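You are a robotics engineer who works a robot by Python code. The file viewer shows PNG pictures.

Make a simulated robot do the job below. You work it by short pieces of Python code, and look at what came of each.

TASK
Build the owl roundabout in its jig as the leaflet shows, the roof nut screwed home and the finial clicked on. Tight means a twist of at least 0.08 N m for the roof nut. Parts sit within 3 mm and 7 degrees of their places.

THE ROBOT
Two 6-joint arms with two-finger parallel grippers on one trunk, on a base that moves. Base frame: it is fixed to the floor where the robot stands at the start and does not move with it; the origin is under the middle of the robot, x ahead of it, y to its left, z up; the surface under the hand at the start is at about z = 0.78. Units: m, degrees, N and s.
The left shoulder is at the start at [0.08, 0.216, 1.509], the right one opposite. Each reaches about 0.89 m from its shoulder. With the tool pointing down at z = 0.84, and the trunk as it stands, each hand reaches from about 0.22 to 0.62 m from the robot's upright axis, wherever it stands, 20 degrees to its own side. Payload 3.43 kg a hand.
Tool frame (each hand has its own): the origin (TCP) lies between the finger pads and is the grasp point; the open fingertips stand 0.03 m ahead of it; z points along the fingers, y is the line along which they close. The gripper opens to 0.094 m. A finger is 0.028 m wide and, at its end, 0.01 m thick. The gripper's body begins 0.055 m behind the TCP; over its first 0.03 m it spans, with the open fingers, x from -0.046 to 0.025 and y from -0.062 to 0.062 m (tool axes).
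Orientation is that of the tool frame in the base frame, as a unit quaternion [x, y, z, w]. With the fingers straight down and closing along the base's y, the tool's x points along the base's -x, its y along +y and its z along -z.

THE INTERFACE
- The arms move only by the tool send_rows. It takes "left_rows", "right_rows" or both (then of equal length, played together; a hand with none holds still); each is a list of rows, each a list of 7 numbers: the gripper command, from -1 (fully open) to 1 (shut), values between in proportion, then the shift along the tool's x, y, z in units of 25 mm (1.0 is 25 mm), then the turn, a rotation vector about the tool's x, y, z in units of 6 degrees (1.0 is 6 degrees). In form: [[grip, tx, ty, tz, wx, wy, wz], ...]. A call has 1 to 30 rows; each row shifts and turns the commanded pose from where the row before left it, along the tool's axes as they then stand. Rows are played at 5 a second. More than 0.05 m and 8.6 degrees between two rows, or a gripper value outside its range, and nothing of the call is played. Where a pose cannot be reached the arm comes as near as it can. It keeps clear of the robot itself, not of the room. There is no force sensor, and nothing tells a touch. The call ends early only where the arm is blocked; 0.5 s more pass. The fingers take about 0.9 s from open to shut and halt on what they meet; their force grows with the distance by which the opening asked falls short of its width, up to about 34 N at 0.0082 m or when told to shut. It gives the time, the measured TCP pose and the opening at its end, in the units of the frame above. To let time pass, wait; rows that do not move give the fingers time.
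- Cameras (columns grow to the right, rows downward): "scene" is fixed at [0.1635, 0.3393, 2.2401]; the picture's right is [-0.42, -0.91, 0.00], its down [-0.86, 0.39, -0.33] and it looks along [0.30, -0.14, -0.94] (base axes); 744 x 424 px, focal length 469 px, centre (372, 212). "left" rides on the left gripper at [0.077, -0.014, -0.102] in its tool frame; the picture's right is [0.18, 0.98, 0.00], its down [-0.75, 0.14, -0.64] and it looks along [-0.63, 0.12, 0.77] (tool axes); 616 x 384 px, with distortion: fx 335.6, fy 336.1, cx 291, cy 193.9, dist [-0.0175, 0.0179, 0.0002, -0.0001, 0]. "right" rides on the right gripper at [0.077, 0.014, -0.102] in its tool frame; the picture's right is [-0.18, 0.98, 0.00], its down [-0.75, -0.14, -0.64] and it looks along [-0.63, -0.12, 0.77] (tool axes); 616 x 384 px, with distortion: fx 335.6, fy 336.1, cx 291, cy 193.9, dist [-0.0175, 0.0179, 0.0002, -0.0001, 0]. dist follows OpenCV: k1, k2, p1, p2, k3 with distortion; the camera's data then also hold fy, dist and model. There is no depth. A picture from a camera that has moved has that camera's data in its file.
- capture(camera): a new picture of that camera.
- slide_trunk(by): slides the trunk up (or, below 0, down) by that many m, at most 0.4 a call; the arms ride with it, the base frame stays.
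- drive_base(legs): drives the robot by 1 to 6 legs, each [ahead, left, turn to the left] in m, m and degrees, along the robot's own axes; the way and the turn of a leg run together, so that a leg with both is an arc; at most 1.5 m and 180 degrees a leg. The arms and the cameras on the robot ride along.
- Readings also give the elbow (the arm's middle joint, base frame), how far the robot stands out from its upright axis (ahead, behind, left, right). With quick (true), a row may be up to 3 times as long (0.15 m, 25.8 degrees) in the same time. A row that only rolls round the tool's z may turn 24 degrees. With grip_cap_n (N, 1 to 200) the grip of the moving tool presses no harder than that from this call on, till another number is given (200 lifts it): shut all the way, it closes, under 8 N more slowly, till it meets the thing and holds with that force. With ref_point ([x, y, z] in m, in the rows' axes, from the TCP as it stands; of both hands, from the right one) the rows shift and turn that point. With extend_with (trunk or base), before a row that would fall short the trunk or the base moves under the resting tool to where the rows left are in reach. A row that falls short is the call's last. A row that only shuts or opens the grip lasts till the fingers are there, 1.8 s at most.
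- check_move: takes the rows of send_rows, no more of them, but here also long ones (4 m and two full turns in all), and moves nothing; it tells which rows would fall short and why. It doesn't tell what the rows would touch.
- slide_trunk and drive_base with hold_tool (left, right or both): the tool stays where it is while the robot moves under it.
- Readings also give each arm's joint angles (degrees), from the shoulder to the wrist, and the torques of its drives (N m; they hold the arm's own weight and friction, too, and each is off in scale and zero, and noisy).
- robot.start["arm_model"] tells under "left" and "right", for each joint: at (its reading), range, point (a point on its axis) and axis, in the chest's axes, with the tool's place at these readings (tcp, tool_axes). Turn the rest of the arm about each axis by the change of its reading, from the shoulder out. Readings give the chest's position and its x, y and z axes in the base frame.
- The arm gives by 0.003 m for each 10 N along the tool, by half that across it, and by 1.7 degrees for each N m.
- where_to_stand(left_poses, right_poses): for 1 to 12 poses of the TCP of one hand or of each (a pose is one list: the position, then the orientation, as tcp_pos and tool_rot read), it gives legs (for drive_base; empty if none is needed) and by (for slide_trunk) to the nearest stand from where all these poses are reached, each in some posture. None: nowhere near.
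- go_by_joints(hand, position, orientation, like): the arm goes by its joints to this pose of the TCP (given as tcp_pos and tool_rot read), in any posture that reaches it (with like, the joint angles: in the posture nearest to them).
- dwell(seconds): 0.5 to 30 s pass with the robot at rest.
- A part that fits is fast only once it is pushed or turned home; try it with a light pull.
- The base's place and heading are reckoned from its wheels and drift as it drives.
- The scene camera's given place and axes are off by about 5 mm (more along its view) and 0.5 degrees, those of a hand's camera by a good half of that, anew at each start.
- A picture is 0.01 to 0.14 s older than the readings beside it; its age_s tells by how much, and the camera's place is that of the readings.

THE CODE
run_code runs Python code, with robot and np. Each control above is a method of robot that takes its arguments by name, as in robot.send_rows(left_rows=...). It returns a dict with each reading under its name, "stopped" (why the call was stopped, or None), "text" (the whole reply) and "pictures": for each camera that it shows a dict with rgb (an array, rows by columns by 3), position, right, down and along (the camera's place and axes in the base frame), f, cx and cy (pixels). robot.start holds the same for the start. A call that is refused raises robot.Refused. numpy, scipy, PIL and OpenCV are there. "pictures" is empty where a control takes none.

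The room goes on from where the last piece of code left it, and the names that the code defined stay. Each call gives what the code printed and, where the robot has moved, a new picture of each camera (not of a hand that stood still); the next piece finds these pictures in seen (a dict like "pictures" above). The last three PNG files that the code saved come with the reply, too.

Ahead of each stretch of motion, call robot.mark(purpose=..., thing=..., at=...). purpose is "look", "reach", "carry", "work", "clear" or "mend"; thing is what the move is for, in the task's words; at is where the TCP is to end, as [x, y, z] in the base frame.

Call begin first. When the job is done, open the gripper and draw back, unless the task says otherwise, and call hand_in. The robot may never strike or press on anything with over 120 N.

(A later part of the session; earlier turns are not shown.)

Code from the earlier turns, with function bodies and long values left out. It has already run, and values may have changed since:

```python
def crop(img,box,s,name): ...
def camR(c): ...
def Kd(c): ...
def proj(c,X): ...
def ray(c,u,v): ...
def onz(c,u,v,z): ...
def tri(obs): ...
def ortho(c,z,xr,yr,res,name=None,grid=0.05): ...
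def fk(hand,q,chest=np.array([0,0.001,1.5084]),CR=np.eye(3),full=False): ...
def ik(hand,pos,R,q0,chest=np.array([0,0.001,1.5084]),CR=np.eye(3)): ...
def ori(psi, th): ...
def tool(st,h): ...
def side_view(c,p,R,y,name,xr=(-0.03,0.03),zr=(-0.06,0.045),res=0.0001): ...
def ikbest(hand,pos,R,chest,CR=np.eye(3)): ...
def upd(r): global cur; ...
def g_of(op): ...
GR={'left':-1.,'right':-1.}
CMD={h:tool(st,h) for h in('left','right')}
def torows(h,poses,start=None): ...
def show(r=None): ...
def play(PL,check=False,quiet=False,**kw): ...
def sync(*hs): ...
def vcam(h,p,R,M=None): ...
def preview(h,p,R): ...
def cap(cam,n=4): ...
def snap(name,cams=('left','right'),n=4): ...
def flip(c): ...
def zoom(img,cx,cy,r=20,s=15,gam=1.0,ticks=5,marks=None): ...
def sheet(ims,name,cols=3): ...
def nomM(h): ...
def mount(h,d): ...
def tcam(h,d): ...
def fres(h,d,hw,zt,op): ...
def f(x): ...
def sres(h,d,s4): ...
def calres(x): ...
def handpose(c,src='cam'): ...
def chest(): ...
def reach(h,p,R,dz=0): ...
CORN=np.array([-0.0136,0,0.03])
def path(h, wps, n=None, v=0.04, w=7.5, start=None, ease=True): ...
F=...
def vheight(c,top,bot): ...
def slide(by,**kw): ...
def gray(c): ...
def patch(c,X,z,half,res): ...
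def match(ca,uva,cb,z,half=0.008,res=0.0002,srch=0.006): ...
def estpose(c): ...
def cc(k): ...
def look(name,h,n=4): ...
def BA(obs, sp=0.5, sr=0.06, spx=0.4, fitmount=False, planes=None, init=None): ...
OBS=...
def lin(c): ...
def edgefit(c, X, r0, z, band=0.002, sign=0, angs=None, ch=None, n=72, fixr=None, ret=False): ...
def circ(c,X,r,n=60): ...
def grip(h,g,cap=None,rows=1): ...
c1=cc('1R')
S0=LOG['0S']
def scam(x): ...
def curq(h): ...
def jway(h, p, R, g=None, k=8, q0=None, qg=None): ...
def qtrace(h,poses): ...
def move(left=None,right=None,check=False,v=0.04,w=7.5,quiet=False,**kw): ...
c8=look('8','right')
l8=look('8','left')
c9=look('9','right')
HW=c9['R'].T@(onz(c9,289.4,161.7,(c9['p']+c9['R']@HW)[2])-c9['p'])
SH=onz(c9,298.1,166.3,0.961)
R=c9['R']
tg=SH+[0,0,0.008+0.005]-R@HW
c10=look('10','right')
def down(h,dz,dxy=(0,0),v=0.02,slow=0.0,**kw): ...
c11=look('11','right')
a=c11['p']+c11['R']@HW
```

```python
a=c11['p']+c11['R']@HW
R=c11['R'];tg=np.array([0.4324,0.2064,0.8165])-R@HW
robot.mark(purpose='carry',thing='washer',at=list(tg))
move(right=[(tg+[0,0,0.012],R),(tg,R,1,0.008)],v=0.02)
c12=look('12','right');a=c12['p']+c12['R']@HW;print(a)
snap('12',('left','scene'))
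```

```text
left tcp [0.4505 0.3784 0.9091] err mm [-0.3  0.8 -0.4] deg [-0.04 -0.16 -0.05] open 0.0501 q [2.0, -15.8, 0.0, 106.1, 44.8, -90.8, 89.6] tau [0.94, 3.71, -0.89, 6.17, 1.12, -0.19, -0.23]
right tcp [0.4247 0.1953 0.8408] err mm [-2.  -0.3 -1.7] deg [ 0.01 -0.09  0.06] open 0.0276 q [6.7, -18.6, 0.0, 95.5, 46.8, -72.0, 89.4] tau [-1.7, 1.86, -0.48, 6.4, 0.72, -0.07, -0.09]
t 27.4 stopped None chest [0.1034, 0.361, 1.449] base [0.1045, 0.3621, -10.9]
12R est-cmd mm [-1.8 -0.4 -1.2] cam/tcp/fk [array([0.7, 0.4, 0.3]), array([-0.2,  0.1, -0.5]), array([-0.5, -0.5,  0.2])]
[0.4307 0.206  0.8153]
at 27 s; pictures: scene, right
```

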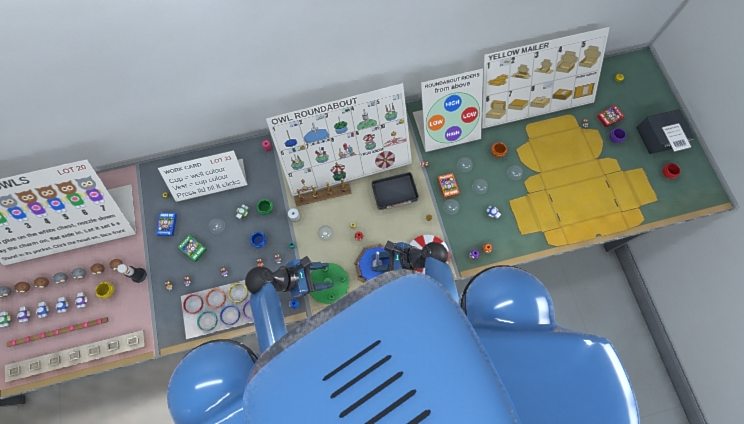

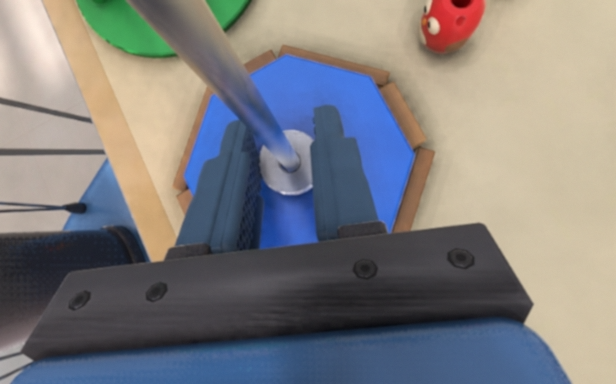

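```python
sheet([zoom(c1,u,v,28,8) for u,v in[(540,97),(480,104),(420,105),(376,120)]]+[zoom(S0,u,v,14,16) for u,v in[(300,192),(314,190),(328,187),(342,184)]],'a.png',4)
for a,b in(((559,112),(514,82)),((496,121),(464,88)),((382.5,139.5),(369.5,102))):
    B=onz(c1,*b,0.80);print(B,vheight(c1,B,a))
for dz in(0,-0.04):
  for psi,th in((170,0),(170,-15),(150,-15),(150,-25)):
    R=ori(psi,th)
    for h in('left','right'):
        print(dz,psi,th,h,[reach(h,np.array(p),R,dz) for p in[(0.735,0.335,0.875),(0.71,0.19,0.875),(0.477,0.198,0.94),(0.388,0.214,0.94)]])
```

```text
[0.7431 0.3347 0.8   ] [0.7417 0.3363 0.8698]
[0.7316 0.2877 0.8   ] [0.7318 0.2874 0.8697]
[0.7123 0.1949 0.8   ] [0.7125 0.193  0.8737]
0 170 0 left [[array([-13.,  40.,   0.,  35.,  -0., -75.,  13.])], [], [array([ -44.,   14.,    0.,   89.,   -0., -104.,   45.])], [array([ -54.,    5.,    0.,  102.,    0., -106.,   54.])]]
0 170 0 right [[], [array([-16.,  45.,   0.,  25.,   0., -70.,  16.])], [array([ -21.,   -2.,    0.,  109.,    0., -107.,   21.])], [array([ -29.,  -15.,    0.,  121.,    0., -107.,   28.])]]
0 170 -15 left [[array([-14.,  27.,   0.,  57.,  -4., -70.,  16.])], [array([-29.,  44.,   0.,  27.,  -9., -58.,  33.])], [array([-49.,   8.,   0.,  96., -11., -94.,  48.])], [array([-60.,   0.,   0., 106., -13., -98.,  58.])]]
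0 170 -15 right [[], [array([-18.,  29.,   0.,  53.,  -5., -68.,  18.])], [array([-25.,  -9.,   0., 116.,  -6., -92.,  23.])], [array([-35., -22.,   0., 126.,  -8., -91.,  34.])]]
0 150 -15 left [[array([-12.,  27.,   0.,  58.,   2., -69.,  -8.])], [array([-27.,  41.,   0.,  32.,  -2., -58.,   9.])], [array([-47.,   6.,   0.,  98.,  -7., -91.,  27.])], [array([-59.,  -2.,   0., 108.,  -9., -94.,  38.])]]
0 150 -15 right [[], [array([-20.,  32.,   0.,  49., -10., -69.,  42.])], [array([-28.,  -8.,   0., 114., -11., -96.,  45.])], [array([-39., -20.,   0., 124., -13., -96.,  56.])]]
0 150 -25 left [[array([-12.,  20.,   0.,  65.,   4., -61.,  -9.])], [array([-27.,  32.,   0.,  47.,  -4., -54.,  10.])], [array([-50.,   2.,   0., 102., -12., -82.,  30.])], [array([-62.,  -6.,   0., 110., -17., -85.,  42.])]]
0 150 -25 right [[], [array([-22.,  26.,   0.,  56., -18., -64.,  47.])], [array([-33., -11.,   0., 115., -20., -88.,  50.])], [array([-46., -23.,   0., 124., -23., -90.,  63.])]]
-0.04 170 0 left [[array([-13.,  37.,   0.,  49.,  -0., -86.,  13.])], [], [array([ -44.,   15.,    0.,   95.,   -0., -110.,   45.])], [array([ -54.,    6.,    0.,  107.,    0., -113.,   54.])]]
-0.04 170 0 right [[], [array([-16.,  40.,   0.,  44.,   0., -83.,  16.])], [array([ -21.,    0.,    0.,  115.,    0., -115.,   21.])], [array([ -29.,  -13.,    0.,  127.,    0., -114.,   28.])]]
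-0.04 170 -15 left [[array([-14.,  26.,   0.,  67.,  -4., -78.,  15.])], [array([-29.,  38.,   0.,  45.,  -8., -70.,  31.])], [array([ -49.,    9.,    0.,  102.,  -12., -101.,   47.])], [array([ -60.,    2.,    0.,  111.,  -14., -105.,   57.])]]
-0.04 170 -15 right [[array([-32.,  43.,   0.,  35.,  -8., -66.,  34.])], [array([-18.,  28.,   0.,  63.,  -4., -76.,  18.])], [array([ -25.,   -8.,    0.,  122.,   -6., -100.,   23.])], [array([-35., -21.,   0., 132.,  -9., -99.,  32.])]]
-0.04 150 -15 left [[array([-12.,  25.,   0.,  67.,   2., -77.,  -7.])], [array([-27.,  37.,   0.,  48.,  -2., -69.,   8.])], [array([-47.,   8.,   0., 104.,  -7., -98.,  26.])], [array([ -59.,   -1.,    0.,  114.,  -10., -101.,   36.])]]
-0.04 150 -15 right [[array([-33.,  50.,   0.,  23., -13., -64.,  58.])], [array([-20.,  30.,   0.,  60., -10., -78.,  40.])], [array([ -28.,   -6.,    0.,  120.,  -11., -103.,   44.])], [array([ -39.,  -19.,    0.,  131.,  -13., -103.,   54.])]]
-0.04 150 -25 left [[array([-12.,  19.,   0.,  74.,   3., -69.,  -8.])], [array([-27.,  29.,   0.,  58.,  -4., -63.,   9.])], [array([-50.,   3.,   0., 108., -12., -89.,  28.])], [array([-62.,  -5.,   0., 116., -17., -92.,  40.])]]
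-0.04 150 -25 right [[array([-36.,  42.,   0.,  35., -23., -64.,  63.])], [array([-22.,  25.,   0.,  66., -17., -72.,  44.])], [array([-33., -10.,   0., 121., -20., -95.,  48.])], [array([-46., -22.,   0., 131., -23., -97.,  61.])]]
at 27 s; pictures: a.png
```

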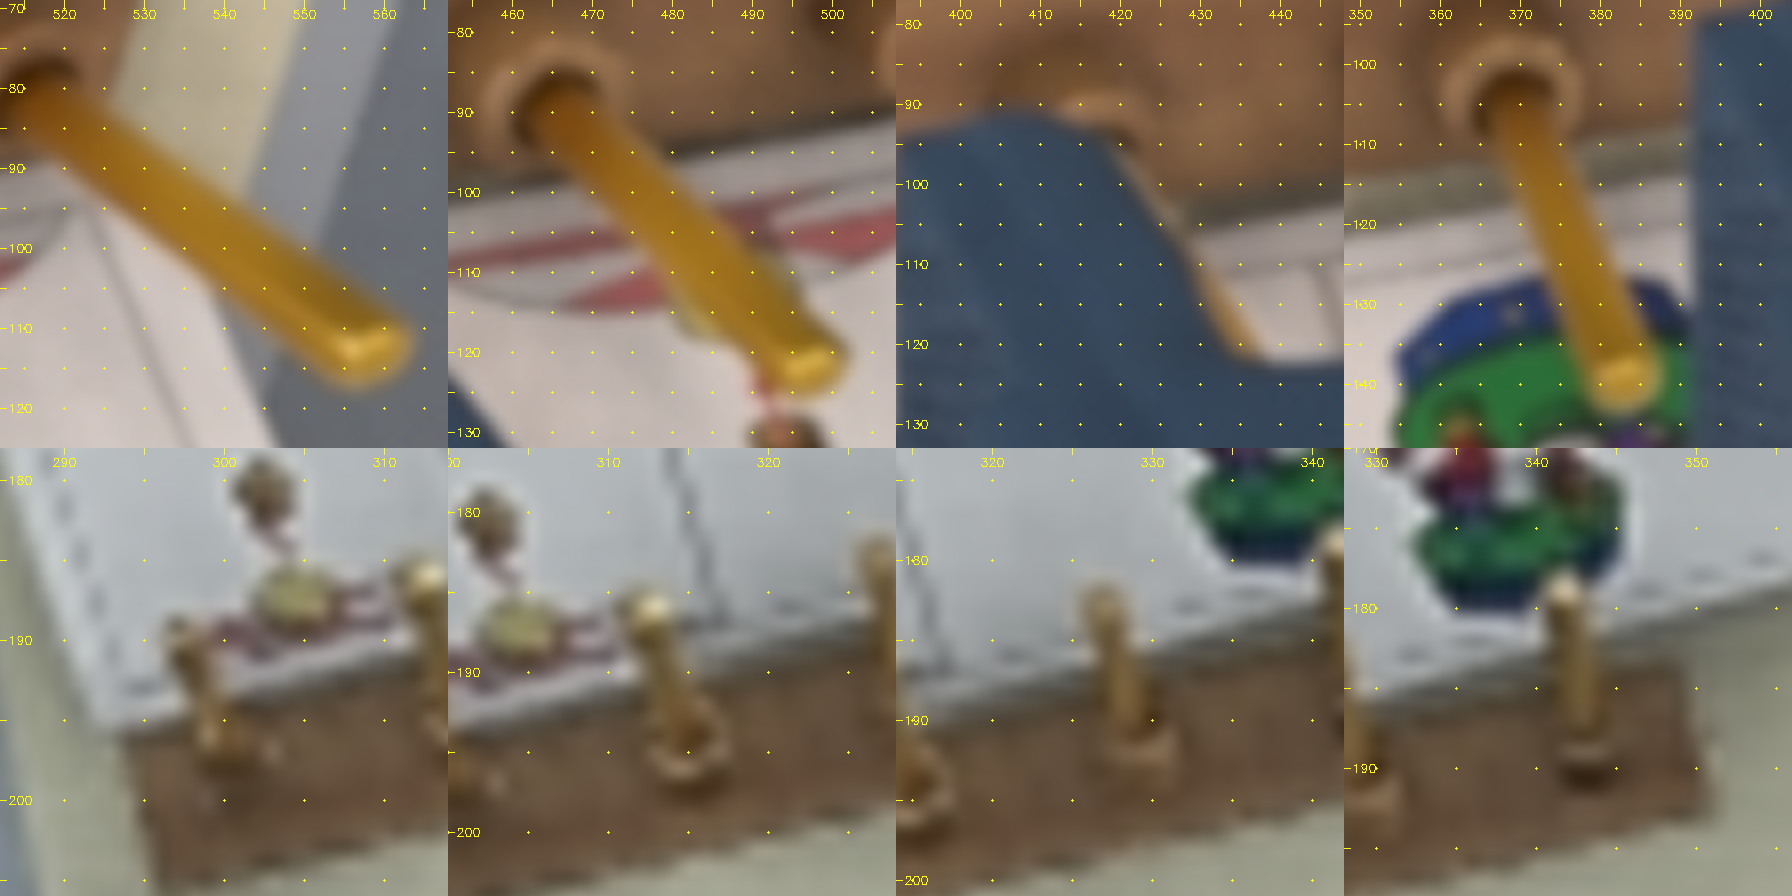

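```python
p,R=CMD['right']
robot.mark(purpose='clear',thing='washer',at=[0.39,0.07,0.975])
grip('right',g_of(0.048),quiet=True) if False else play({'right':[(p,R,g_of(0.048))]},quiet=True)
hub,_r,_e=edgefit(l8,[0.4487,0.3668],0.0138,0.8053,ch=[0,1,0],sign=-1);print(hub,_r,_e)
RL=ori(-100,45);tl=np.array([0.4487,0.3668,0.7885])-RL@CORN
robot.mark(purpose='reach',thing='deck',at=list(tl))
move(right=[(p-0.04*R[:,2]+[0,0,0.015],R),((0.395,0.08,0.975),R)],left=[(tl+[0,0,0.025],RL),(tl,RL,GR['left'],0.012)],v=0.03)
l13=look('13','left');c13=look('13','right')
u=proj(l13,[0.4487,0.3668,0.8053])[0]
sheet([zoom(l13,*u,60,8,marks=[u])],'a.png',1)
```

```text
[0.4485 0.3671 0.8053] 0.013118162011180939 0.15775959776160953
left tcp [0.4493 0.3776 0.8186] err mm [-1.4 -0.6 -0.7] deg [-0.    0.04 -0.29] open 0.0501 q [2.2, -12.1, 0.0, 86.2, 45.9, -79.9, 77.5] tau [1.01, 3.94, -1.2, 6.16, 0.94, -0.37, -0.15]
right tcp [0.3977 0.08   0.9739] err mm [ 2.7  0.  -1.1] deg [ 0.06  0.11 -0.05] open 0.0484 q [34.3, -15.6, 0.0, 117.5, 46.5, -109.0, 88.2] tau [-1.84, 3.72, -0.14, 6.59, 0.77, 0.07, -0.03]
t 30.3 stopped None chest [0.1033, 0.3608, 1.449] base [0.1044, 0.3621, -10.9]
13L est-cmd mm [-1.5 -0.5  0.1] cam/tcp/fk [array([0.1, 0.4, 0.6]), array([ 0. , -0.1, -0.8]), array([-0.2, -0.2,  0.2])]
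13R est-cmd mm [ 1.8 -0.  -0.1] cam/tcp/fk [array([0.2, 0.9, 0.9]), array([ 0.9,  0. , -1. ]), array([-1.1, -1. ,  0.1])]
at 30 s; pictures: scene, right, left, a.png
```

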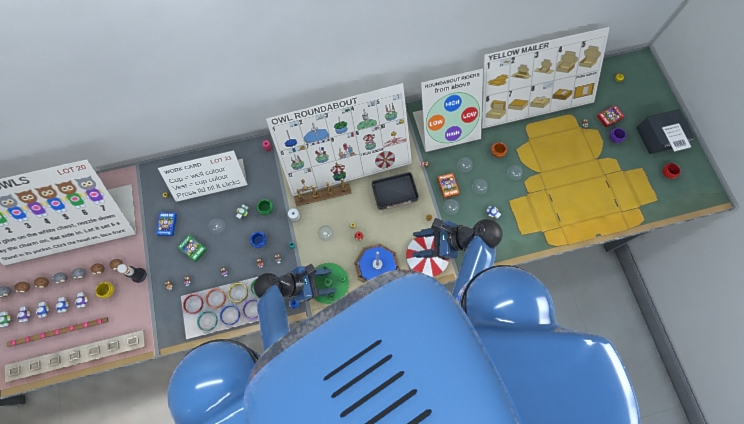

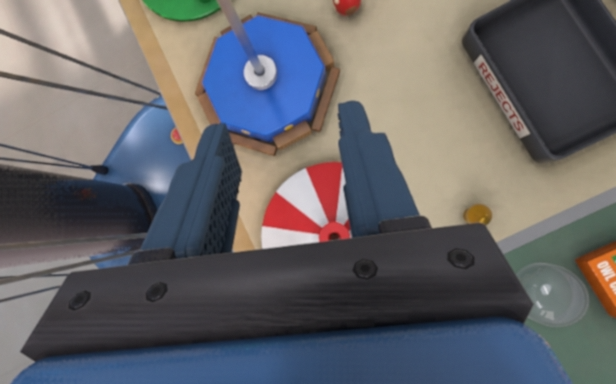

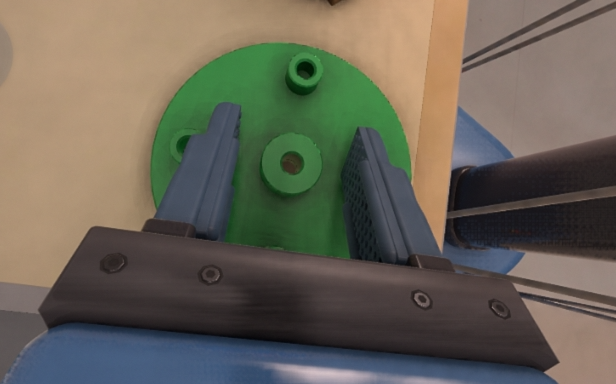

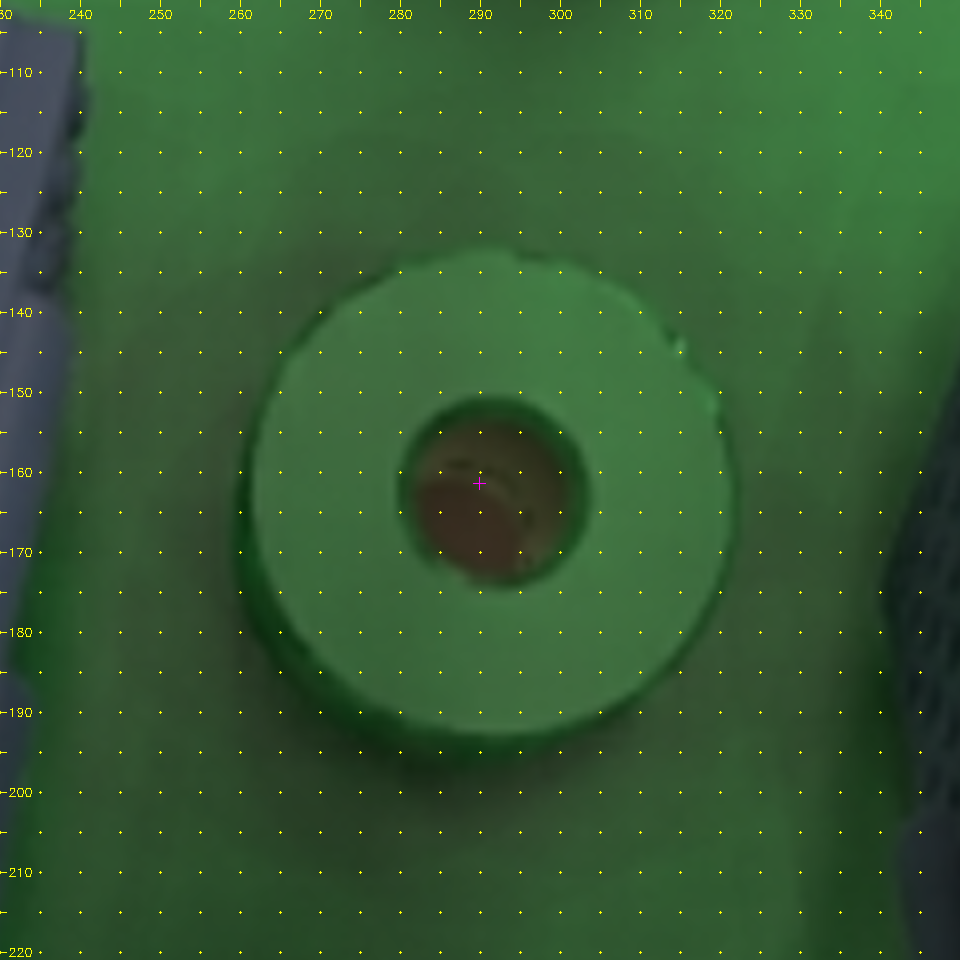

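```python
robot.mark(purpose='reach',thing='deck',at=list(CMD['left'][0]))
grip('left',1.0,cap=20)
l14=look('14','left')
X,r,e=edgefit(l14,onz(l14,291,162,0.8053),0.0051,0.8053,ch=[0,1,0],sign=1,band=0.0012);print(X,r,e)
Xs,r,e=edgefit(l14,onz(l14,304,69,0.800),0.005,0.800,ch=[0,1,0],sign=1,band=0.0015);print(Xs,r,e,np.degrees(np.arctan2(*(Xs-X)[1::-1])),np.linalg.norm((Xs-X)[:2]))
HD=l14['R'].T@(X-l14['p']);UD=l14['R'].T@[0,0,1];print(HD,UD)
print(edgefit(l14,X,0.065,0.784,band=0.004,ch=[1,0,0],sign=1,angs=np.r_[-190:-10:4]))
sheet([zoom(l14,291,162,40,10,marks=[circ(l14,X,0.0051)]),zoom(l14,304,72,40,10,marks=[circ(l14,Xs,r)])],'a.png',2)
```

```text
left tcp [0.448  0.3793 0.8179] err mm [-1.3  1.6 -1.5] deg [ 0.1  -0.03 -0.04] open 0.0274 q [2.2, -12.1, 0.0, 86.1, 45.9, -79.9, 77.4] tau [1.62, 4.12, -0.86, 5.96, 1.12, -0.38, -0.22]
right tcp [0.3979 0.0797 0.9737] err mm [ 1.1 -0.3 -1.2] deg [0.05 0.11 0.03] open 0.0484 q [34.3, -15.5, 0.0, 117.4, 46.5, -109.0, 88.1] tau [-1.2, 2.8, -0.63, 6.74, 0.75, 0.07, -0.01]
t 31.6 stopped None chest [0.1033, 0.3608, 1.449] base [0.1044, 0.3621, -10.9]
14L est-cmd mm [-0.6  0.2 -0.8] cam/tcp/fk [array([ 0.7, -1. ,  0.2]), array([-0.7,  1.4, -0.7]), array([-0.1, -0.4,  0.5])]
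[0.4471 0.3675 0.8053] 0.005204275681900675 0.05268793267983307
[0.4382 0.3233 0.8   ] 0.004915470982158569 0.07490853001952136 -101.30314290569419 0.045114849873968306
[-0.002  -0.0003  0.0168] [ 0.707  -0.0002 -0.7073]
(array([0.4466, 0.3669, 0.784 ]), np.float64(0.0645524860899358), np.float64(0.045126345578850646))
at 32 s; pictures: scene, left, a.png
```

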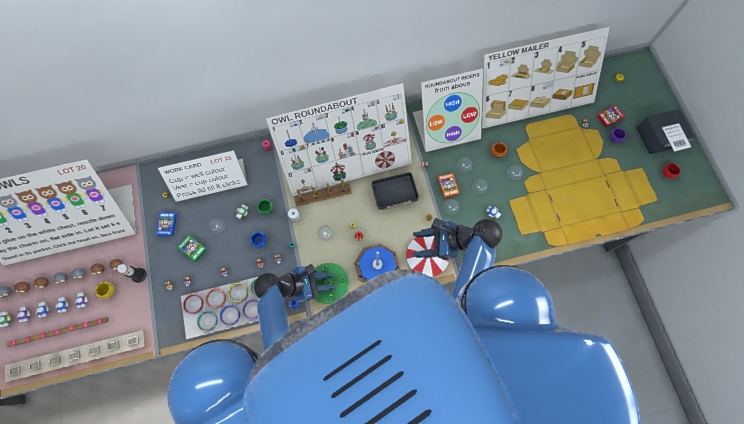

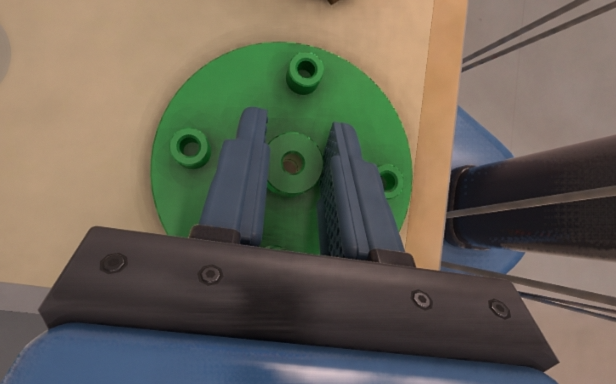

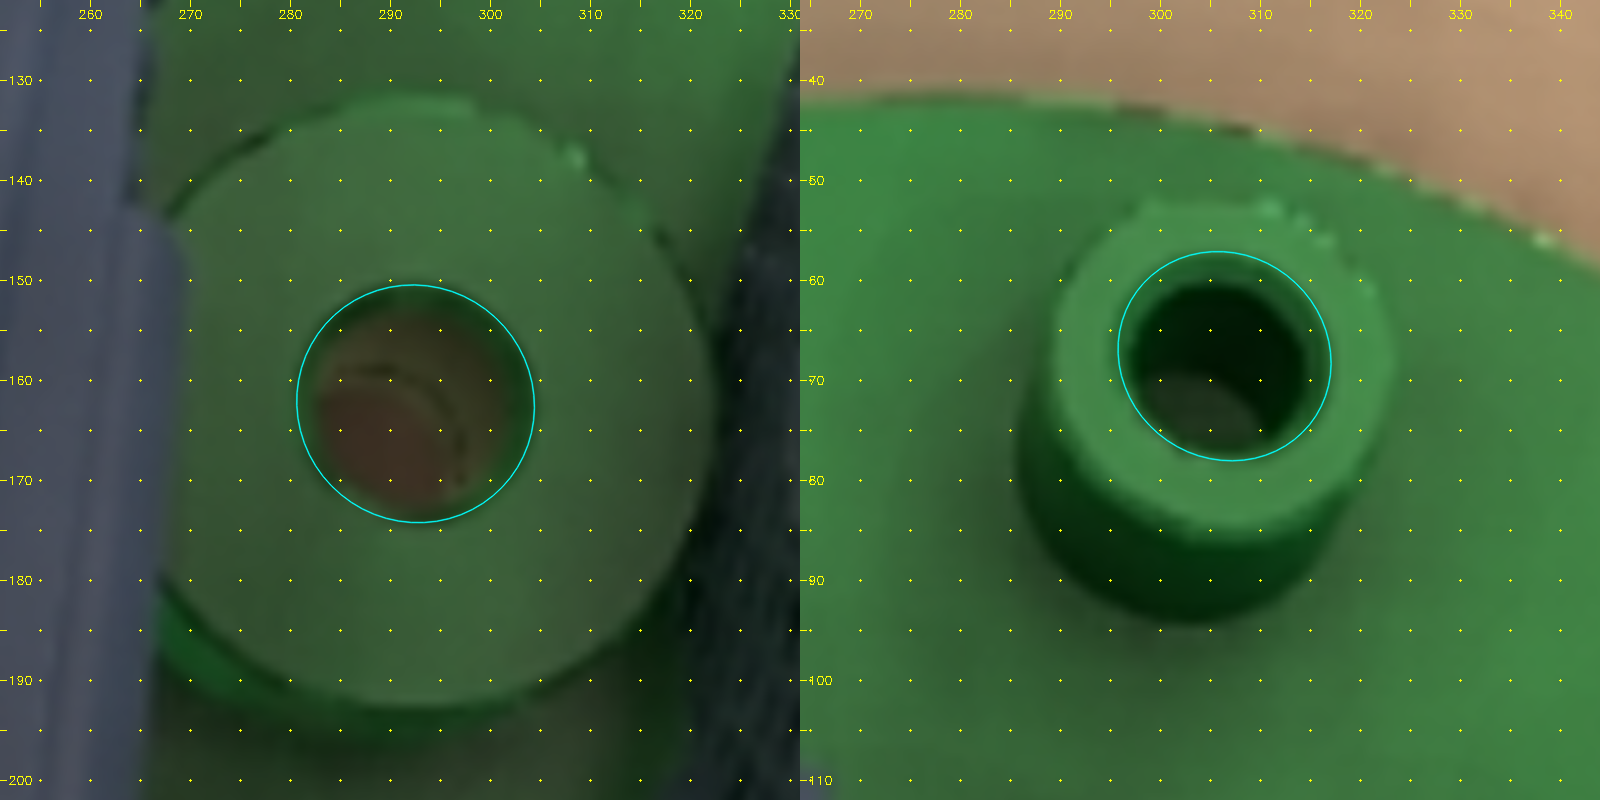

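```python
O2={'tip':{'8R':(287.9,117.3),'9R':(298.1,166.3),'10R':(292.7,164.8),'11R':(280.5,152.3)}}
def addmatch(O,name,k0,uv,z,keys,half=0.006,thr=0.85):
    O[name]={k0:tuple(uv)}
    for k in keys:
        u,m=match(cc(k0),uv,cc(k),z,half=half,srch=0.005,res=0.0002)
        if m>thr and 3<u[1]<260 and 3<u[0]<612: O[name][k]=tuple(u)
        else: print(name,k,'skip',m)
    if len(O[name])<2: O.pop(name)
addmatch(O2,'hub','8R',(232.2,42.4),0.8053,['9R','10R','11R','8L','13L'],half=0.008)
addmatch(O2,'sock','8R',(250.4,78.6),0.800,['9R','10R','11R','8L','13L'],half=0.007)
addmatch(O2,'sock2','8R',(199,65),0.800,['9R','10R','11R'],half=0.007)
addmatch(O2,'yel','8R',(416.3,65.8),0.79,['9R','10R','11R'],half=0.007)
addmatch(O2,'red','8R',(388,84.3),0.812,['9R','10R','11R','12R'],half=0.006)
addmatch(O2,'rej','8R',(527,188),0.79,['9R','10R','11R','13R'],half=0.008)
addmatch(O2,'bc','8R',(304.8,107.3),0.8075,['11R','12R','13R'],half=0.004,thr=0.8);O2.setdefault('bc',{'8R':(304.8,107.3)})['8L']=(250.5,27.2)
res2,C2,cal2=BA(O2,fitmount=True)
```

```text
red 12R skip 0.27484795451164246
tip [0.432  0.2054 0.9627] sd [0.3 0.8 2.8] {'8R': (0.1, -0.1), '9R': (0.4, -0.2), '10R': (-0.2, -0.3), '11R': (-0.2, 0.5)}
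hub [0.448 0.367 0.801] sd [0.3 0.4 1.2] {'8R': (-0.0, 0.1), '9R': (-0.2, 0.0), '10R': (0.3, -0.1), '11R': (0.2, -0.2), '8L': (0.3, -0.3), '13L': (-0.0, 0.2)}
sock [0.439  0.3223 0.7969] sd [0.3 0.4 1. ] {'8R': (-0.1, 0.0), '9R': (-0.1, 0.2), '10R': (-0.0, 0.2), '11R': (0.2, -0.3), '8L': (0.0, 0.1), '13L': (-0.1, -0.1)}
sock2 [0.4032 0.3732 0.7986] sd [0.6 3.8 6. ] {'8R': (-0.0, 0.1), '9R': (0.0, -0.0), '10R': (0.0, -0.0), '11R': (-0.0, -0.0)}
yel [0.5874 0.2199 0.7856] sd [3.1 1.2 6.4] {'8R': (0.1, 0.1), '9R': (-0.0, -0.0), '10R': (-0.0, 0.1), '11R': (-0.0, -0.2)}
red [0.5438 0.2184 0.8076] sd [2.3 1.2 6.3] {'8R': (0.0, 0.2), '9R': (-0.1, -0.1), '10R': (-0.0, 0.1), '11R': (0.1, -0.2)}
rej [0.5836 0.0544 0.7962] sd [1.  0.7 1.9] {'8R': (-0.3, -0.2), '9R': (-0.1, 0.2), '10R': (-0.0, 0.2), '11R': (0.2, -0.3), '13R': (0.2, 0.1)}
bc [0.4646 0.2547 0.8041] sd [0.4 0.4 0.9] {'8R': (0.3, 0.4), '11R': (-0.1, 0.6), '12R': (0.1, -0.2), '13R': (-0.8, -0.1), '8L': (-0.3, 0.1)}
10R [-0.28  0.26 -0.13 -0.04  0.03 -0.05]
11R [-0.05 -0.56  0.31  0.02 -0.11  0.02]
12R [ 0.87  0.34  0.3   0.01 -0.01 -0.01]
13L [ 0.43  0.35 -0.06  0.   -0.    0.  ]
13R [-0.56  0.38  0.41  0.03  0.01  0.03]
8L [-0.14 -0.07 -0.09  0.    0.    0.02]
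8R [-0.3  -0.68 -0.65 -0.03  0.05  0.01]
9R [ 0.18 -0.14 -0.14  0.    0.05  0.  ]
cal [  1.7   -2.     1.16   0.21  -0.4   -0.32   1.04   2.93  -0.14   0.17  -0.25  -0.18  13.6   94.25  24.69 -62.73  21.23  38.6 ]
at 32 s; pictures: none, as the robot has not moved
```

```python
import io,contextlib
ALL={**OBS,**O2}
ALL['drum']={'1R':(584.8,19.2),'1L':(1.8,66.5)}
with contextlib.redirect_stdout(io.StringIO()) as f_:
    resA,CA,calA=BA(ALL,planes=[list(F)+['boxc'],['mat','boxb']],fitmount=True)
print({k:resA[k] for k in('mat','tip','hub','sock','bc','drum','yel','red')},calA)
CAL=calA.copy();DM={'left':CAL[:6],'right':CAL[6:12]}
l14=cc('14L');zh=resA['hub'][2]
X,r,e=edgefit(l14,onz(l14,291,162,zh),0.0051,zh,ch=[0,1,0],sign=1,band=0.0012)
HD=l14['R'].T@(X-l14['p']);HDECK=zh-0.7778;print(HD,HDECK)
SH=resA['tip'].copy()
R=ori(-98.8,45);p0,R0_=CMD['left']
tg=SH+[0,0,HDECK+0.009]-R@HD
robot.mark(purpose='carry',thing='deck',at=list(tg))
move(left=[(p0+[0,0,0.03],R0_,1,0.02),(p0+[-0.003,-0.03,0.14],R),(tg+[0.008,0.08,0.012],R),(tg+[0.002,0.02,0.008],R),(tg,R,1,0.015)])
l15=look('15','left');a=l15['p']+l15['R']@HD;print(a)
sheet([zoom(l15,291,162,22,18,gam=0.6,marks=[proj(l15,SH),circ(l15,a,0.0052),circ(l15,a-[0,0,HDECK],0.0044),circ(l15,np.r_[a[:2],SH[2]],0.004)]),zoom(l15,291,162,22,18,gam=0.6)],'a.png',2)
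```

```text
{'mat': array([ 0.3029, -0.0225,  0.7779]), 'tip': array([0.432 , 0.2052, 0.9631]), 'hub': array([0.448 , 0.3671, 0.8015]), 'sock': array([0.4391, 0.3224, 0.7974]), 'bc': array([0.4647, 0.2547, 0.8046]), 'drum': array([0.6966, 0.379 , 0.8171]), 'yel': array([0.5875, 0.2199, 0.786 ]), 'red': array([0.5439, 0.2184, 0.808 ])} [  1.8137  -2.0719   0.6975   0.1996  -0.3464  -0.3214   1.148    3.0337  -0.6024   0.178   -0.2036  -0.1542  13.6295  94.5224  24.6211 -62.9837  21.3151
  38.7632]
[-0.0041  0.0001  0.02  ] 0.023730477143811712
left tcp [0.4336 0.2163 1.0164] err mm [-0.2  0.   3.5] deg [-0.05  0.07 -0.36] open 0.0274 q [-29.5, -6.2, 0.0, 116.6, 37.5, -84.6, 126.3] tau [0.54, 8.03, -0.89, 6.55, 0.87, 0.71, -0.13]
right tcp [0.3978 0.0798 0.9737] err mm [ 1.  -0.2 -1.2] deg [0.05 0.11 0.03] open 0.0484 q [34.3, -15.5, 0.0, 117.4, 46.5, -109.0, 88.1] tau [-1.31, 3.81, -0.5, 6.86, 0.85, 0.02, -0.15]
t 34.3 stopped None chest [0.1033, 0.3609, 1.449] base [0.1044, 0.3621, -10.9]
15L est-cmd mm [ 0.1 -0.3  3.1] cam/tcp/fk [array([ 0.4, -0.5, -0.3]), array([-0.3,  0.3,  0.4]), array([-0.1,  0.2, -0.1])]
[0.432  0.2049 0.9989]
at 34 s; pictures: scene, left, a.png
```

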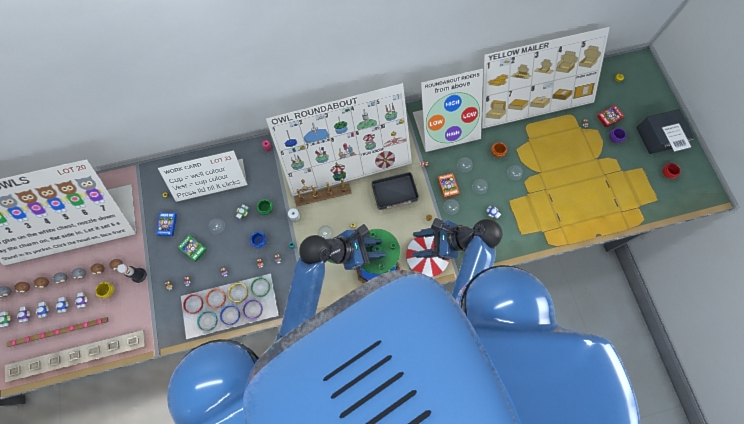

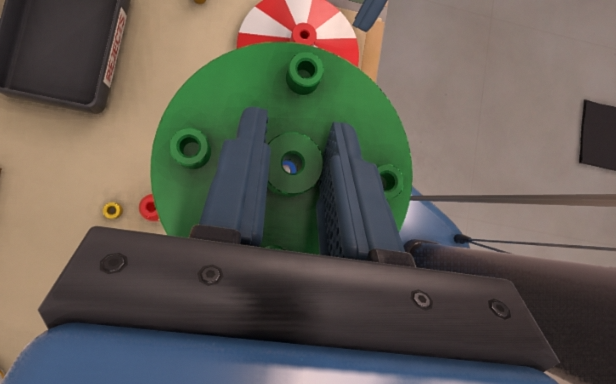

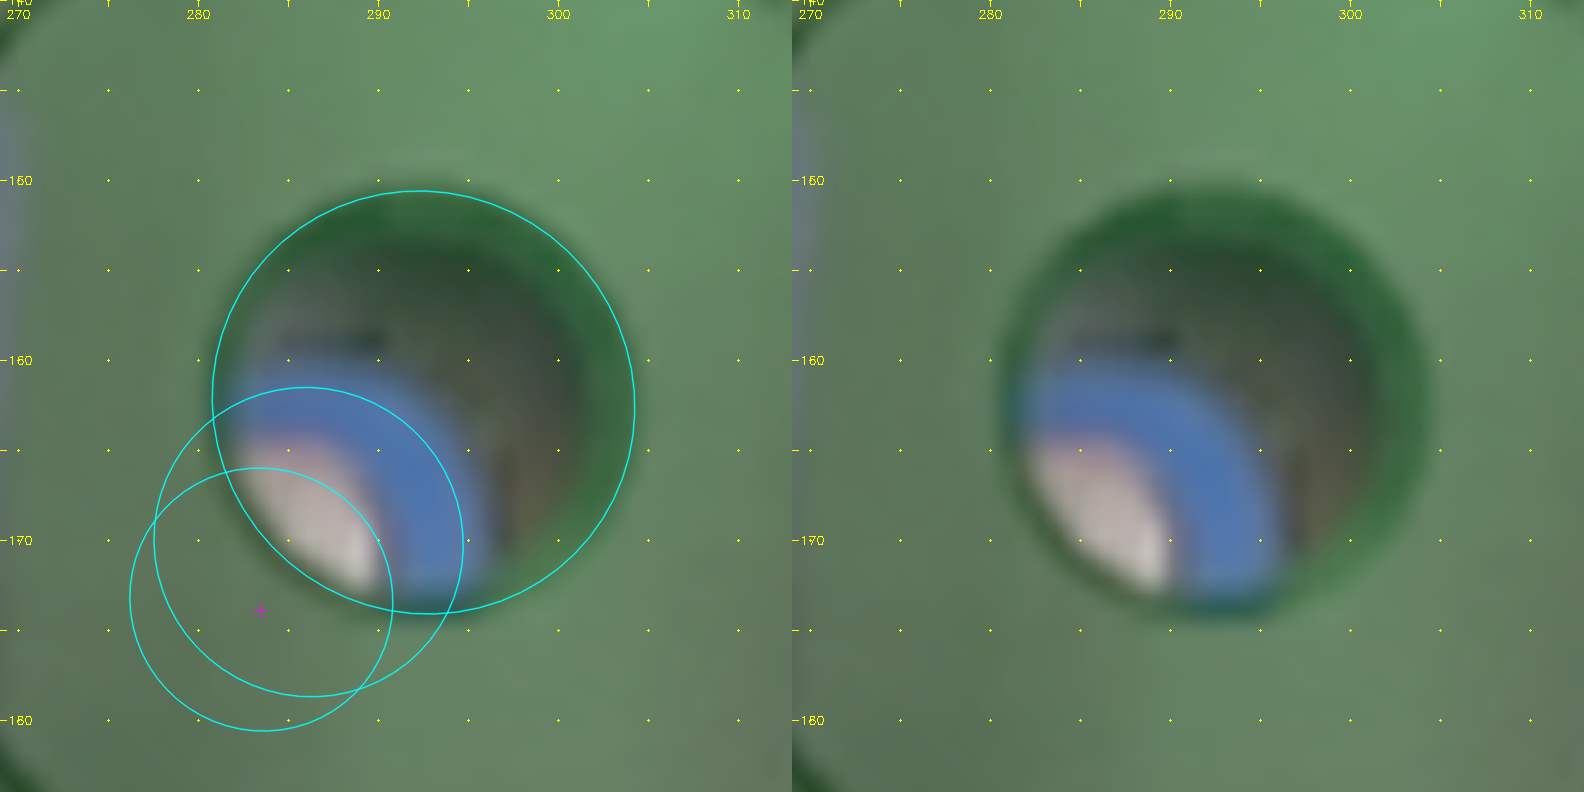

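```python
d=onz(l15,283.6,171.6,SH[2])-np.r_[a[:2],SH[2]];print(d)
robot.mark(purpose='carry',thing='deck',at=list(CMD['left'][0]-[0,0,0.16]))
down('left',0.05,d[:2],v=0.012,slow=0.018)
l16=look('16','left');a=l16['p']+l16['R']@HD;print(a)
sheet([zoom(l16,295,157,30,14,gam=0.8,marks=[proj(l16,SH),circ(l16,a,0.0052),circ(l16,np.r_[a[:2],SH[2]],0.004)])],'a.png',1)
```

```text
[-0.0001 -0.0009  0.    ]
left tcp [0.4348 0.2162 0.9625] err mm [ 1.   1.2 -3.5] deg [0.03 0.01 0.12] open 0.0274 q [-29.7, -7.3, 0.0, 108.1, 38.4, -76.9, 120.4] tau [1.31, 8.83, -0.88, 7.01, 0.76, 0.76, -0.18]
right tcp [0.3977 0.0797 0.9737] err mm [ 0.9 -0.3 -1.2] deg [0.05 0.11 0.03] open 0.0484 q [34.3, -15.5, 0.0, 117.4, 46.5, -109.0, 88.1] tau [-1.62, 3.18, -0.38, 6.25, 0.82, 0.04, -0.16]
t 36.6 stopped None chest [0.1031, 0.3608, 1.449] base [0.1044, 0.3621, -10.9]
16L est-cmd mm [ 0.7 -0.1 -2.9] cam/tcp/fk [array([ 0.3, -0.6,  0.5]), array([ 0.2,  1.3, -0.6]), array([-0.6, -0.6,  0.1])]
[0.4326 0.2039 0.9461]
at 37 s; pictures: scene, left, a.png
```

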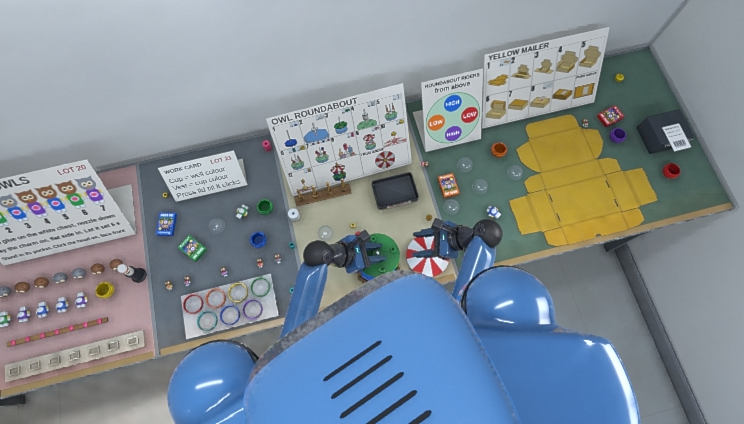

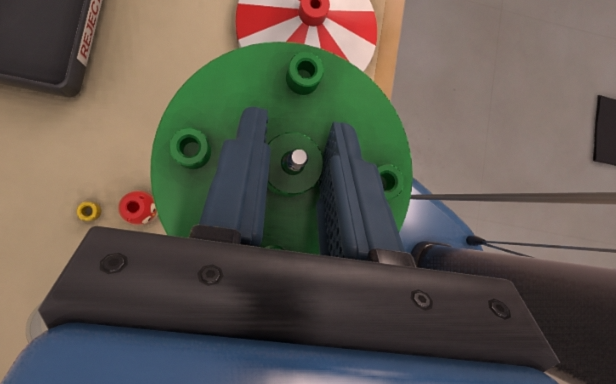

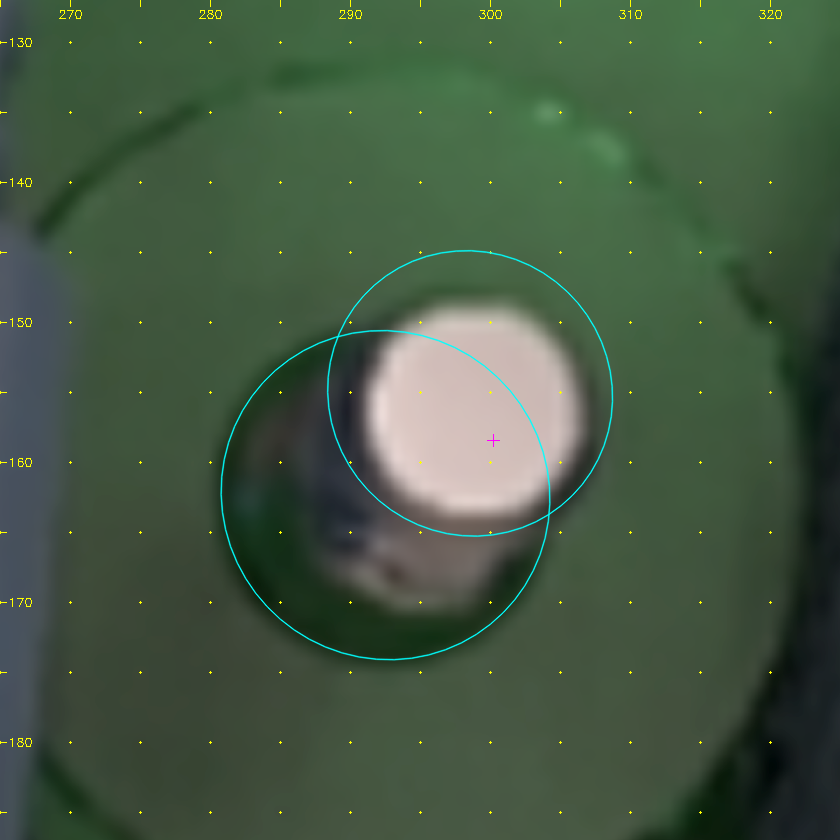

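```python
R=l16['R'];tg=np.array([0.4323,0.2046,0.8365])-R@HD
robot.mark(purpose='carry',thing='deck',at=list(tg))
move(left=[(tg+[0,0,0.012],R),(tg,R,1,0.007)],v=0.02)
l17=look('17','left');a=l17['p']+l17['R']@HD;print(a)
c17=look('17','right')
crop(c17['rgb'],(160,0,380,170),5,'a.png')
```

```text
left tcp [0.4335 0.2161 0.8526] err mm [-0.7  0.5 -1. ] deg [-0.07 -0.02  0.01] open 0.0274 q [-29.8, -5.7, 0.0, 86.7, 43.3, -61.7, 106.6] tau [1.66, 7.66, -0.92, 6.73, 1.09, 0.36, -0.25]
right tcp [0.3979 0.0797 0.9736] err mm [ 1.1 -0.3 -1.3] deg [0.05 0.11 0.03] open 0.0484 q [34.3, -15.5, 0.0, 117.4, 46.5, -109.0, 88.1] tau [-1.34, 3.29, -0.78, 6.64, 0.83, 0.04, -0.14]
t 38.5 stopped None chest [0.1034, 0.3608, 1.449] base [0.1044, 0.3621, -10.9]
17L est-cmd mm [-0.7 -0.5 -0.5] cam/tcp/fk [array([ 0. , -0.3, -0.2]), array([ 0. ,  1. , -0.4]), array([-0. , -0.7,  0.7])]
[0.4316 0.2041 0.8359]
17R est-cmd mm [ 0.3 -0.3 -0.2] cam/tcp/fk [array([0.1, 1. , 0.8]), array([ 0.8,  0. , -1.1]), array([-0.9, -1.1,  0.2])]
at 39 s; pictures: scene, left, a.png
```

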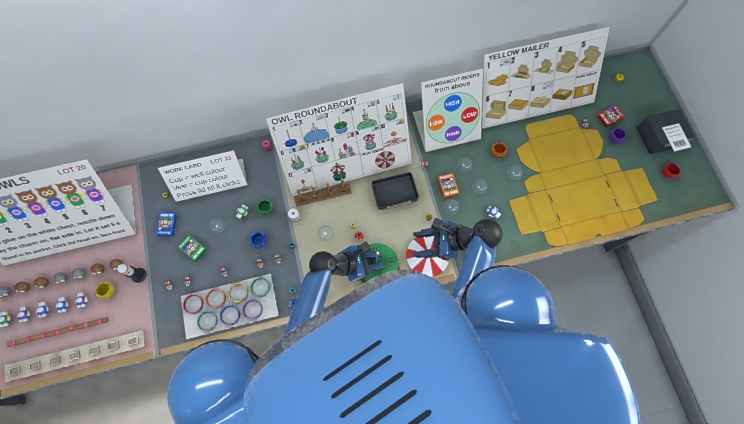

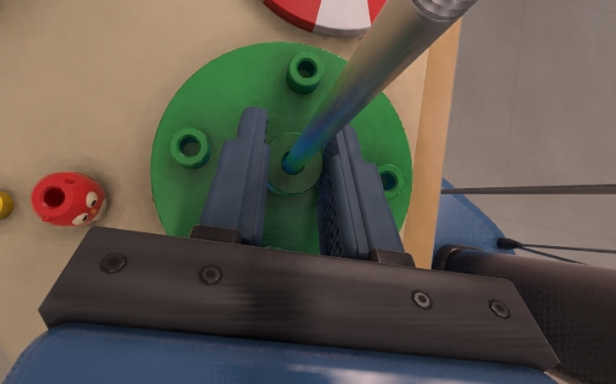

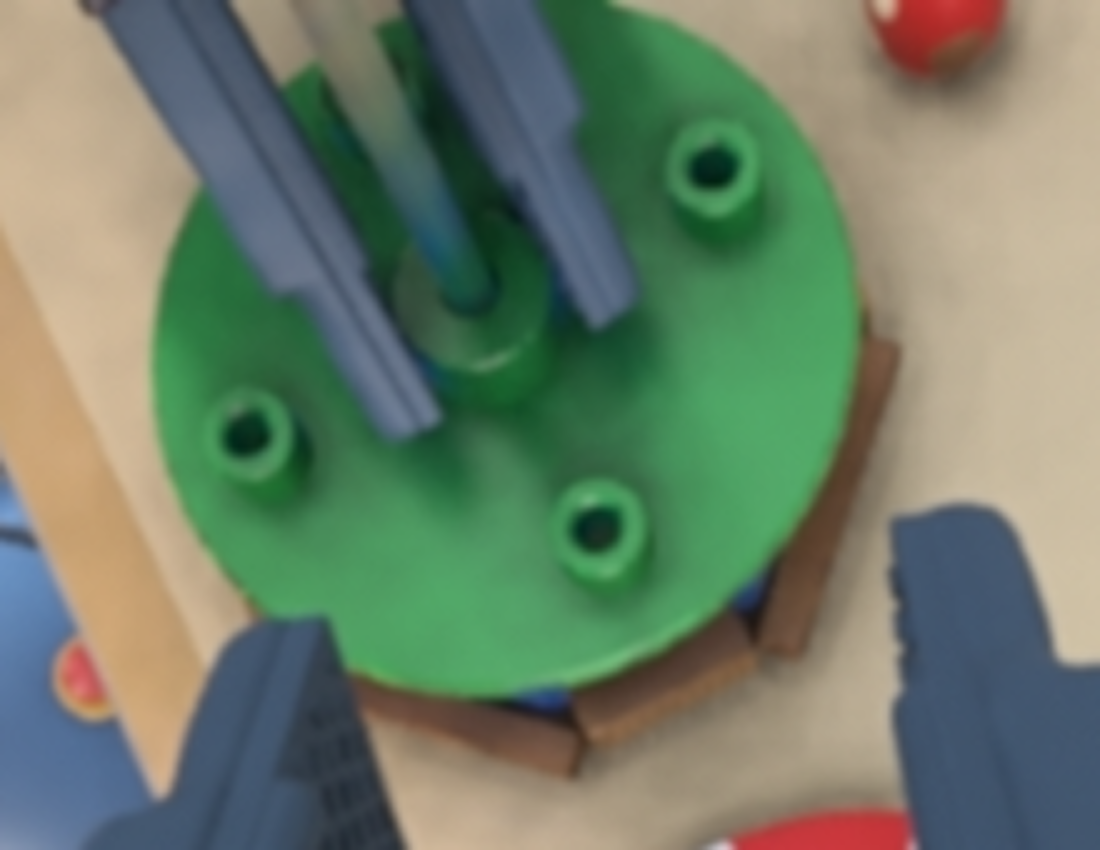

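```python
p,R=CMD['left']
robot.mark(purpose='clear',thing='deck',at=list(p-0.07*R[:,2]))
play({'left':[(p,R,g_of(0.043))]},quiet=True)
DR=resA['drum'];RD=ori(-78,45);tg=np.r_[DR[:2],0.865]-RD@CORN
print(reach('left',tg-[0,0,0.078],RD))
robot.mark(purpose='reach',thing='drum',at=list(tg))
move(left=[(p-0.035*R[:,2]+[0,0,0.005],R,GR['left'],0.025),(p-0.08*R[:,2]+[0.01,0,0.01],R),(tg+[-0.05,0,0.015],RD,g_of(0.062)),(tg,RD)])
l18=look('18','left');c18=look('18','right')
u=proj(l18,DR)[0]
sheet([zoom(l18,*u,50,8,marks=[u]),zoom(c18,260,70,50,8)],'a.png',2)
```

```text
[array([  7.,  22.,   0.,  44.,  50., -63.,  82.])]
left tcp [0.6925 0.391  0.8958] err mm [-1.7  0.6 -0. ] deg [0.   0.03 0.38] open 0.0626 q [7.2, 14.8, 0.0, 69.9, 44.7, -74.9, 97.5] tau [1.14, 14.78, -0.91, 6.3, 1.06, 0.03, -0.24]
right tcp [0.3977 0.0797 0.9737] err mm [ 0.6  0.  -1. ] deg [ 0.06  0.12 -0.01] open 0.0484 q [34.3, -15.5, 0.0, 117.4, 46.5, -109.0, 88.1] tau [-1.18, 3.54, -0.47, 6.71, 0.8, 0.04, -0.13]
t 42.7 stopped None chest [0.1031, 0.3608, 1.449] base [0.1045, 0.3621, -10.9]
18L est-cmd mm [-1.3 -0.1  0.6] cam/tcp/fk [array([-0.4, -0.2, -0.2]), array([-0.3,  0.7, -0.6]), array([ 0.7, -0.5,  0.8])]
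18R est-cmd mm [-0.2 -0.   0.1] cam/tcp/fk [array([0.1, 1. , 0.8]), array([ 0.8,  0.1, -1.1]), array([-0.9, -1.1,  0.2])]
at 43 s; pictures: scene, left, a.png
```

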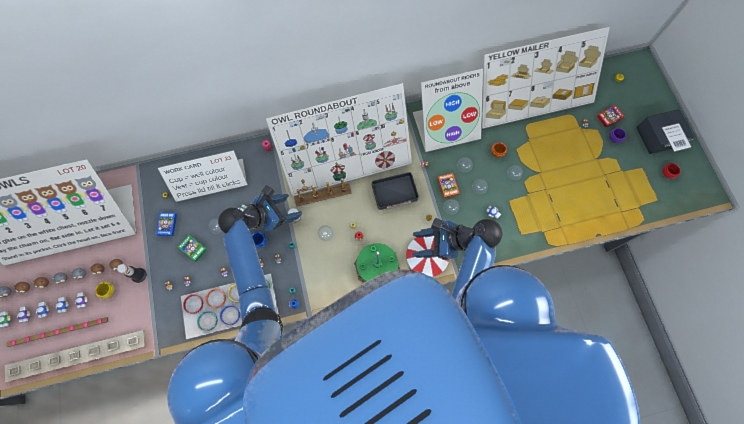

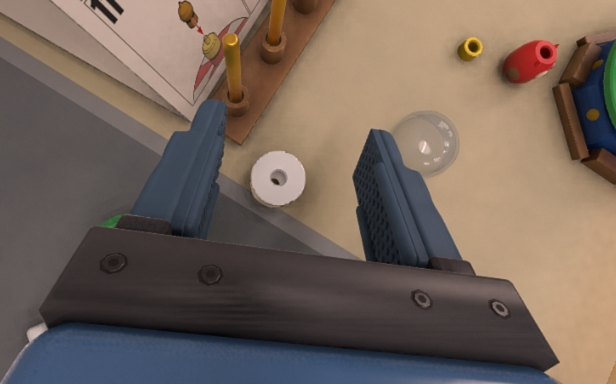

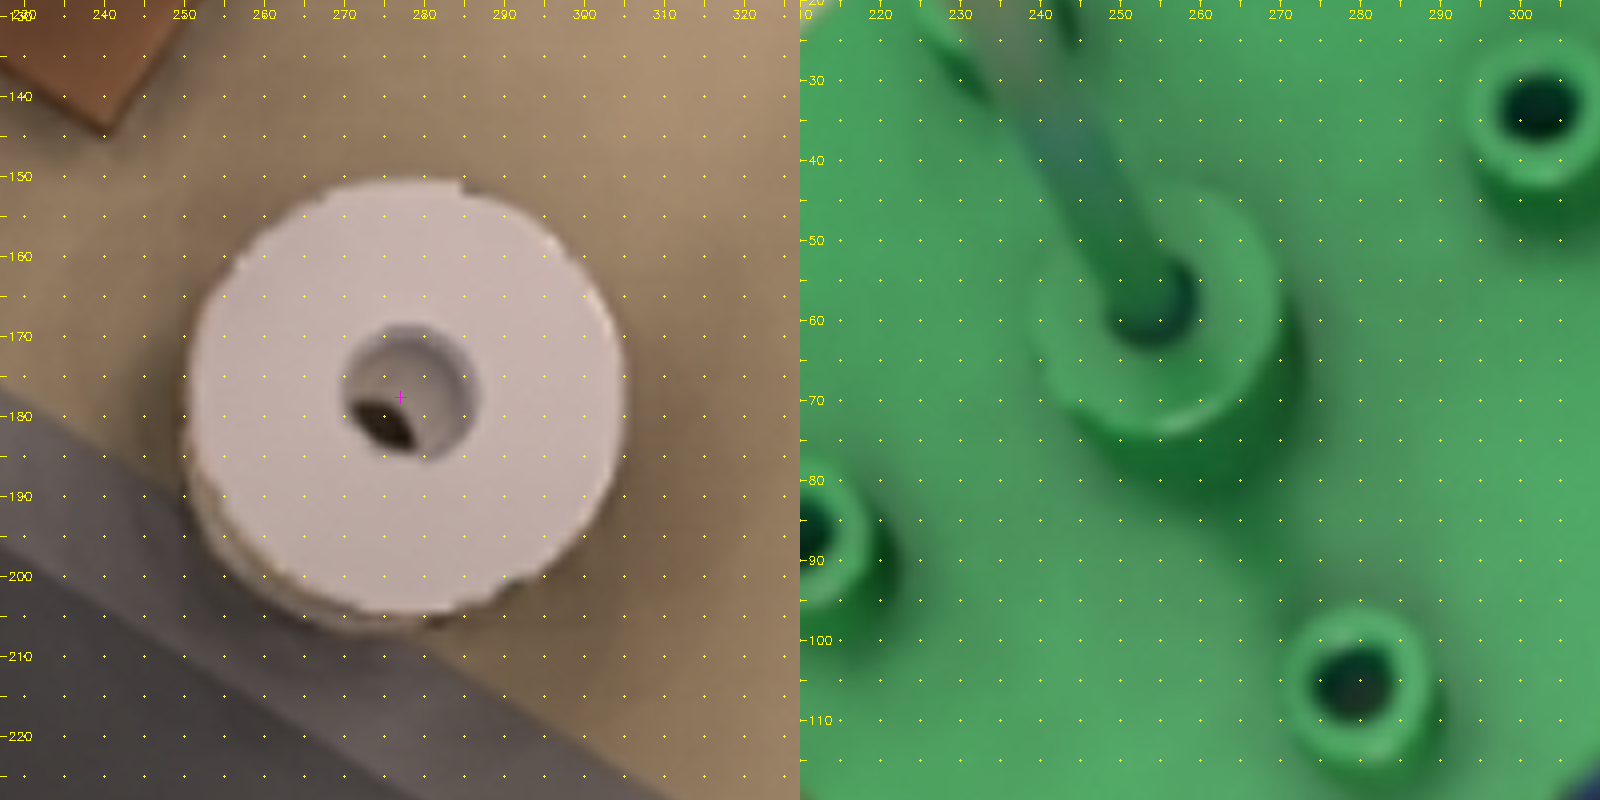

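```python
X,r,e=edgefit(l18,DR,0.0053,DR[2],sign=1,band=0.0012);X2,r2,e=edgefit(l18,DR,0.0165,DR[2],ch=[0,0,1],sign=-1);print(X,r,X2,r2)
RD=ori(-78,35);tg=np.r_[X[:2],0.792]-RD@np.array([-0.009,0,0.03])+[0,0,0.0026]
print(reach('left',tg,RD),tg+RD@CORN)
robot.mark(purpose='reach',thing='drum',at=list(tg))
move(left=[(tg+[0,0,0.03],RD),(tg,RD,GR['left'],0.015)],v=0.025)
l19=look('19','left');u=proj(l19,X)[0]
sheet([zoom(l19,*u,60,7,marks=[u])],'a.png',1)
```

```text
[0.6959 0.3784 0.8171] 0.005348737887415037 [0.6959 0.3786 0.8171] 0.016846858113595386
[array([  4.,  20.,   0.,  53.,  37., -65.,  95.])] [0.6951 0.3821 0.792 ]
left tcp [0.6949 0.39   0.8252] err mm [1.  2.  0.9] deg [-0.11  0.13 -0.21] open 0.0626 q [3.9, 20.0, 0.0, 53.2, 36.9, -65.7, 95.3] tau [1.29, 15.29, -1.04, 6.13, 0.71, -0.16, -0.18]
right tcp [0.398  0.0798 0.9736] err mm [ 1.1  0.2 -1.2] deg [ 0.07  0.13 -0.01] open 0.0484 q [34.3, -15.5, 0.0, 117.4, 46.5, -109.0, 88.1] tau [-1.6, 3.18, -0.93, 6.38, 0.8, 0.05, -0.09]
t 44.6 stopped None chest [0.1035, 0.3609, 1.449] base [0.1044, 0.3621, -10.9]
19L est-cmd mm [1.2 1.5 1.4] cam/tcp/fk [array([ 0.6,  0.1, -0.5]), array([-0.2,  0.5, -0.5]), array([-0.4, -0.6,  1. ])]
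at 45 s; pictures: scene, left, a.png
```

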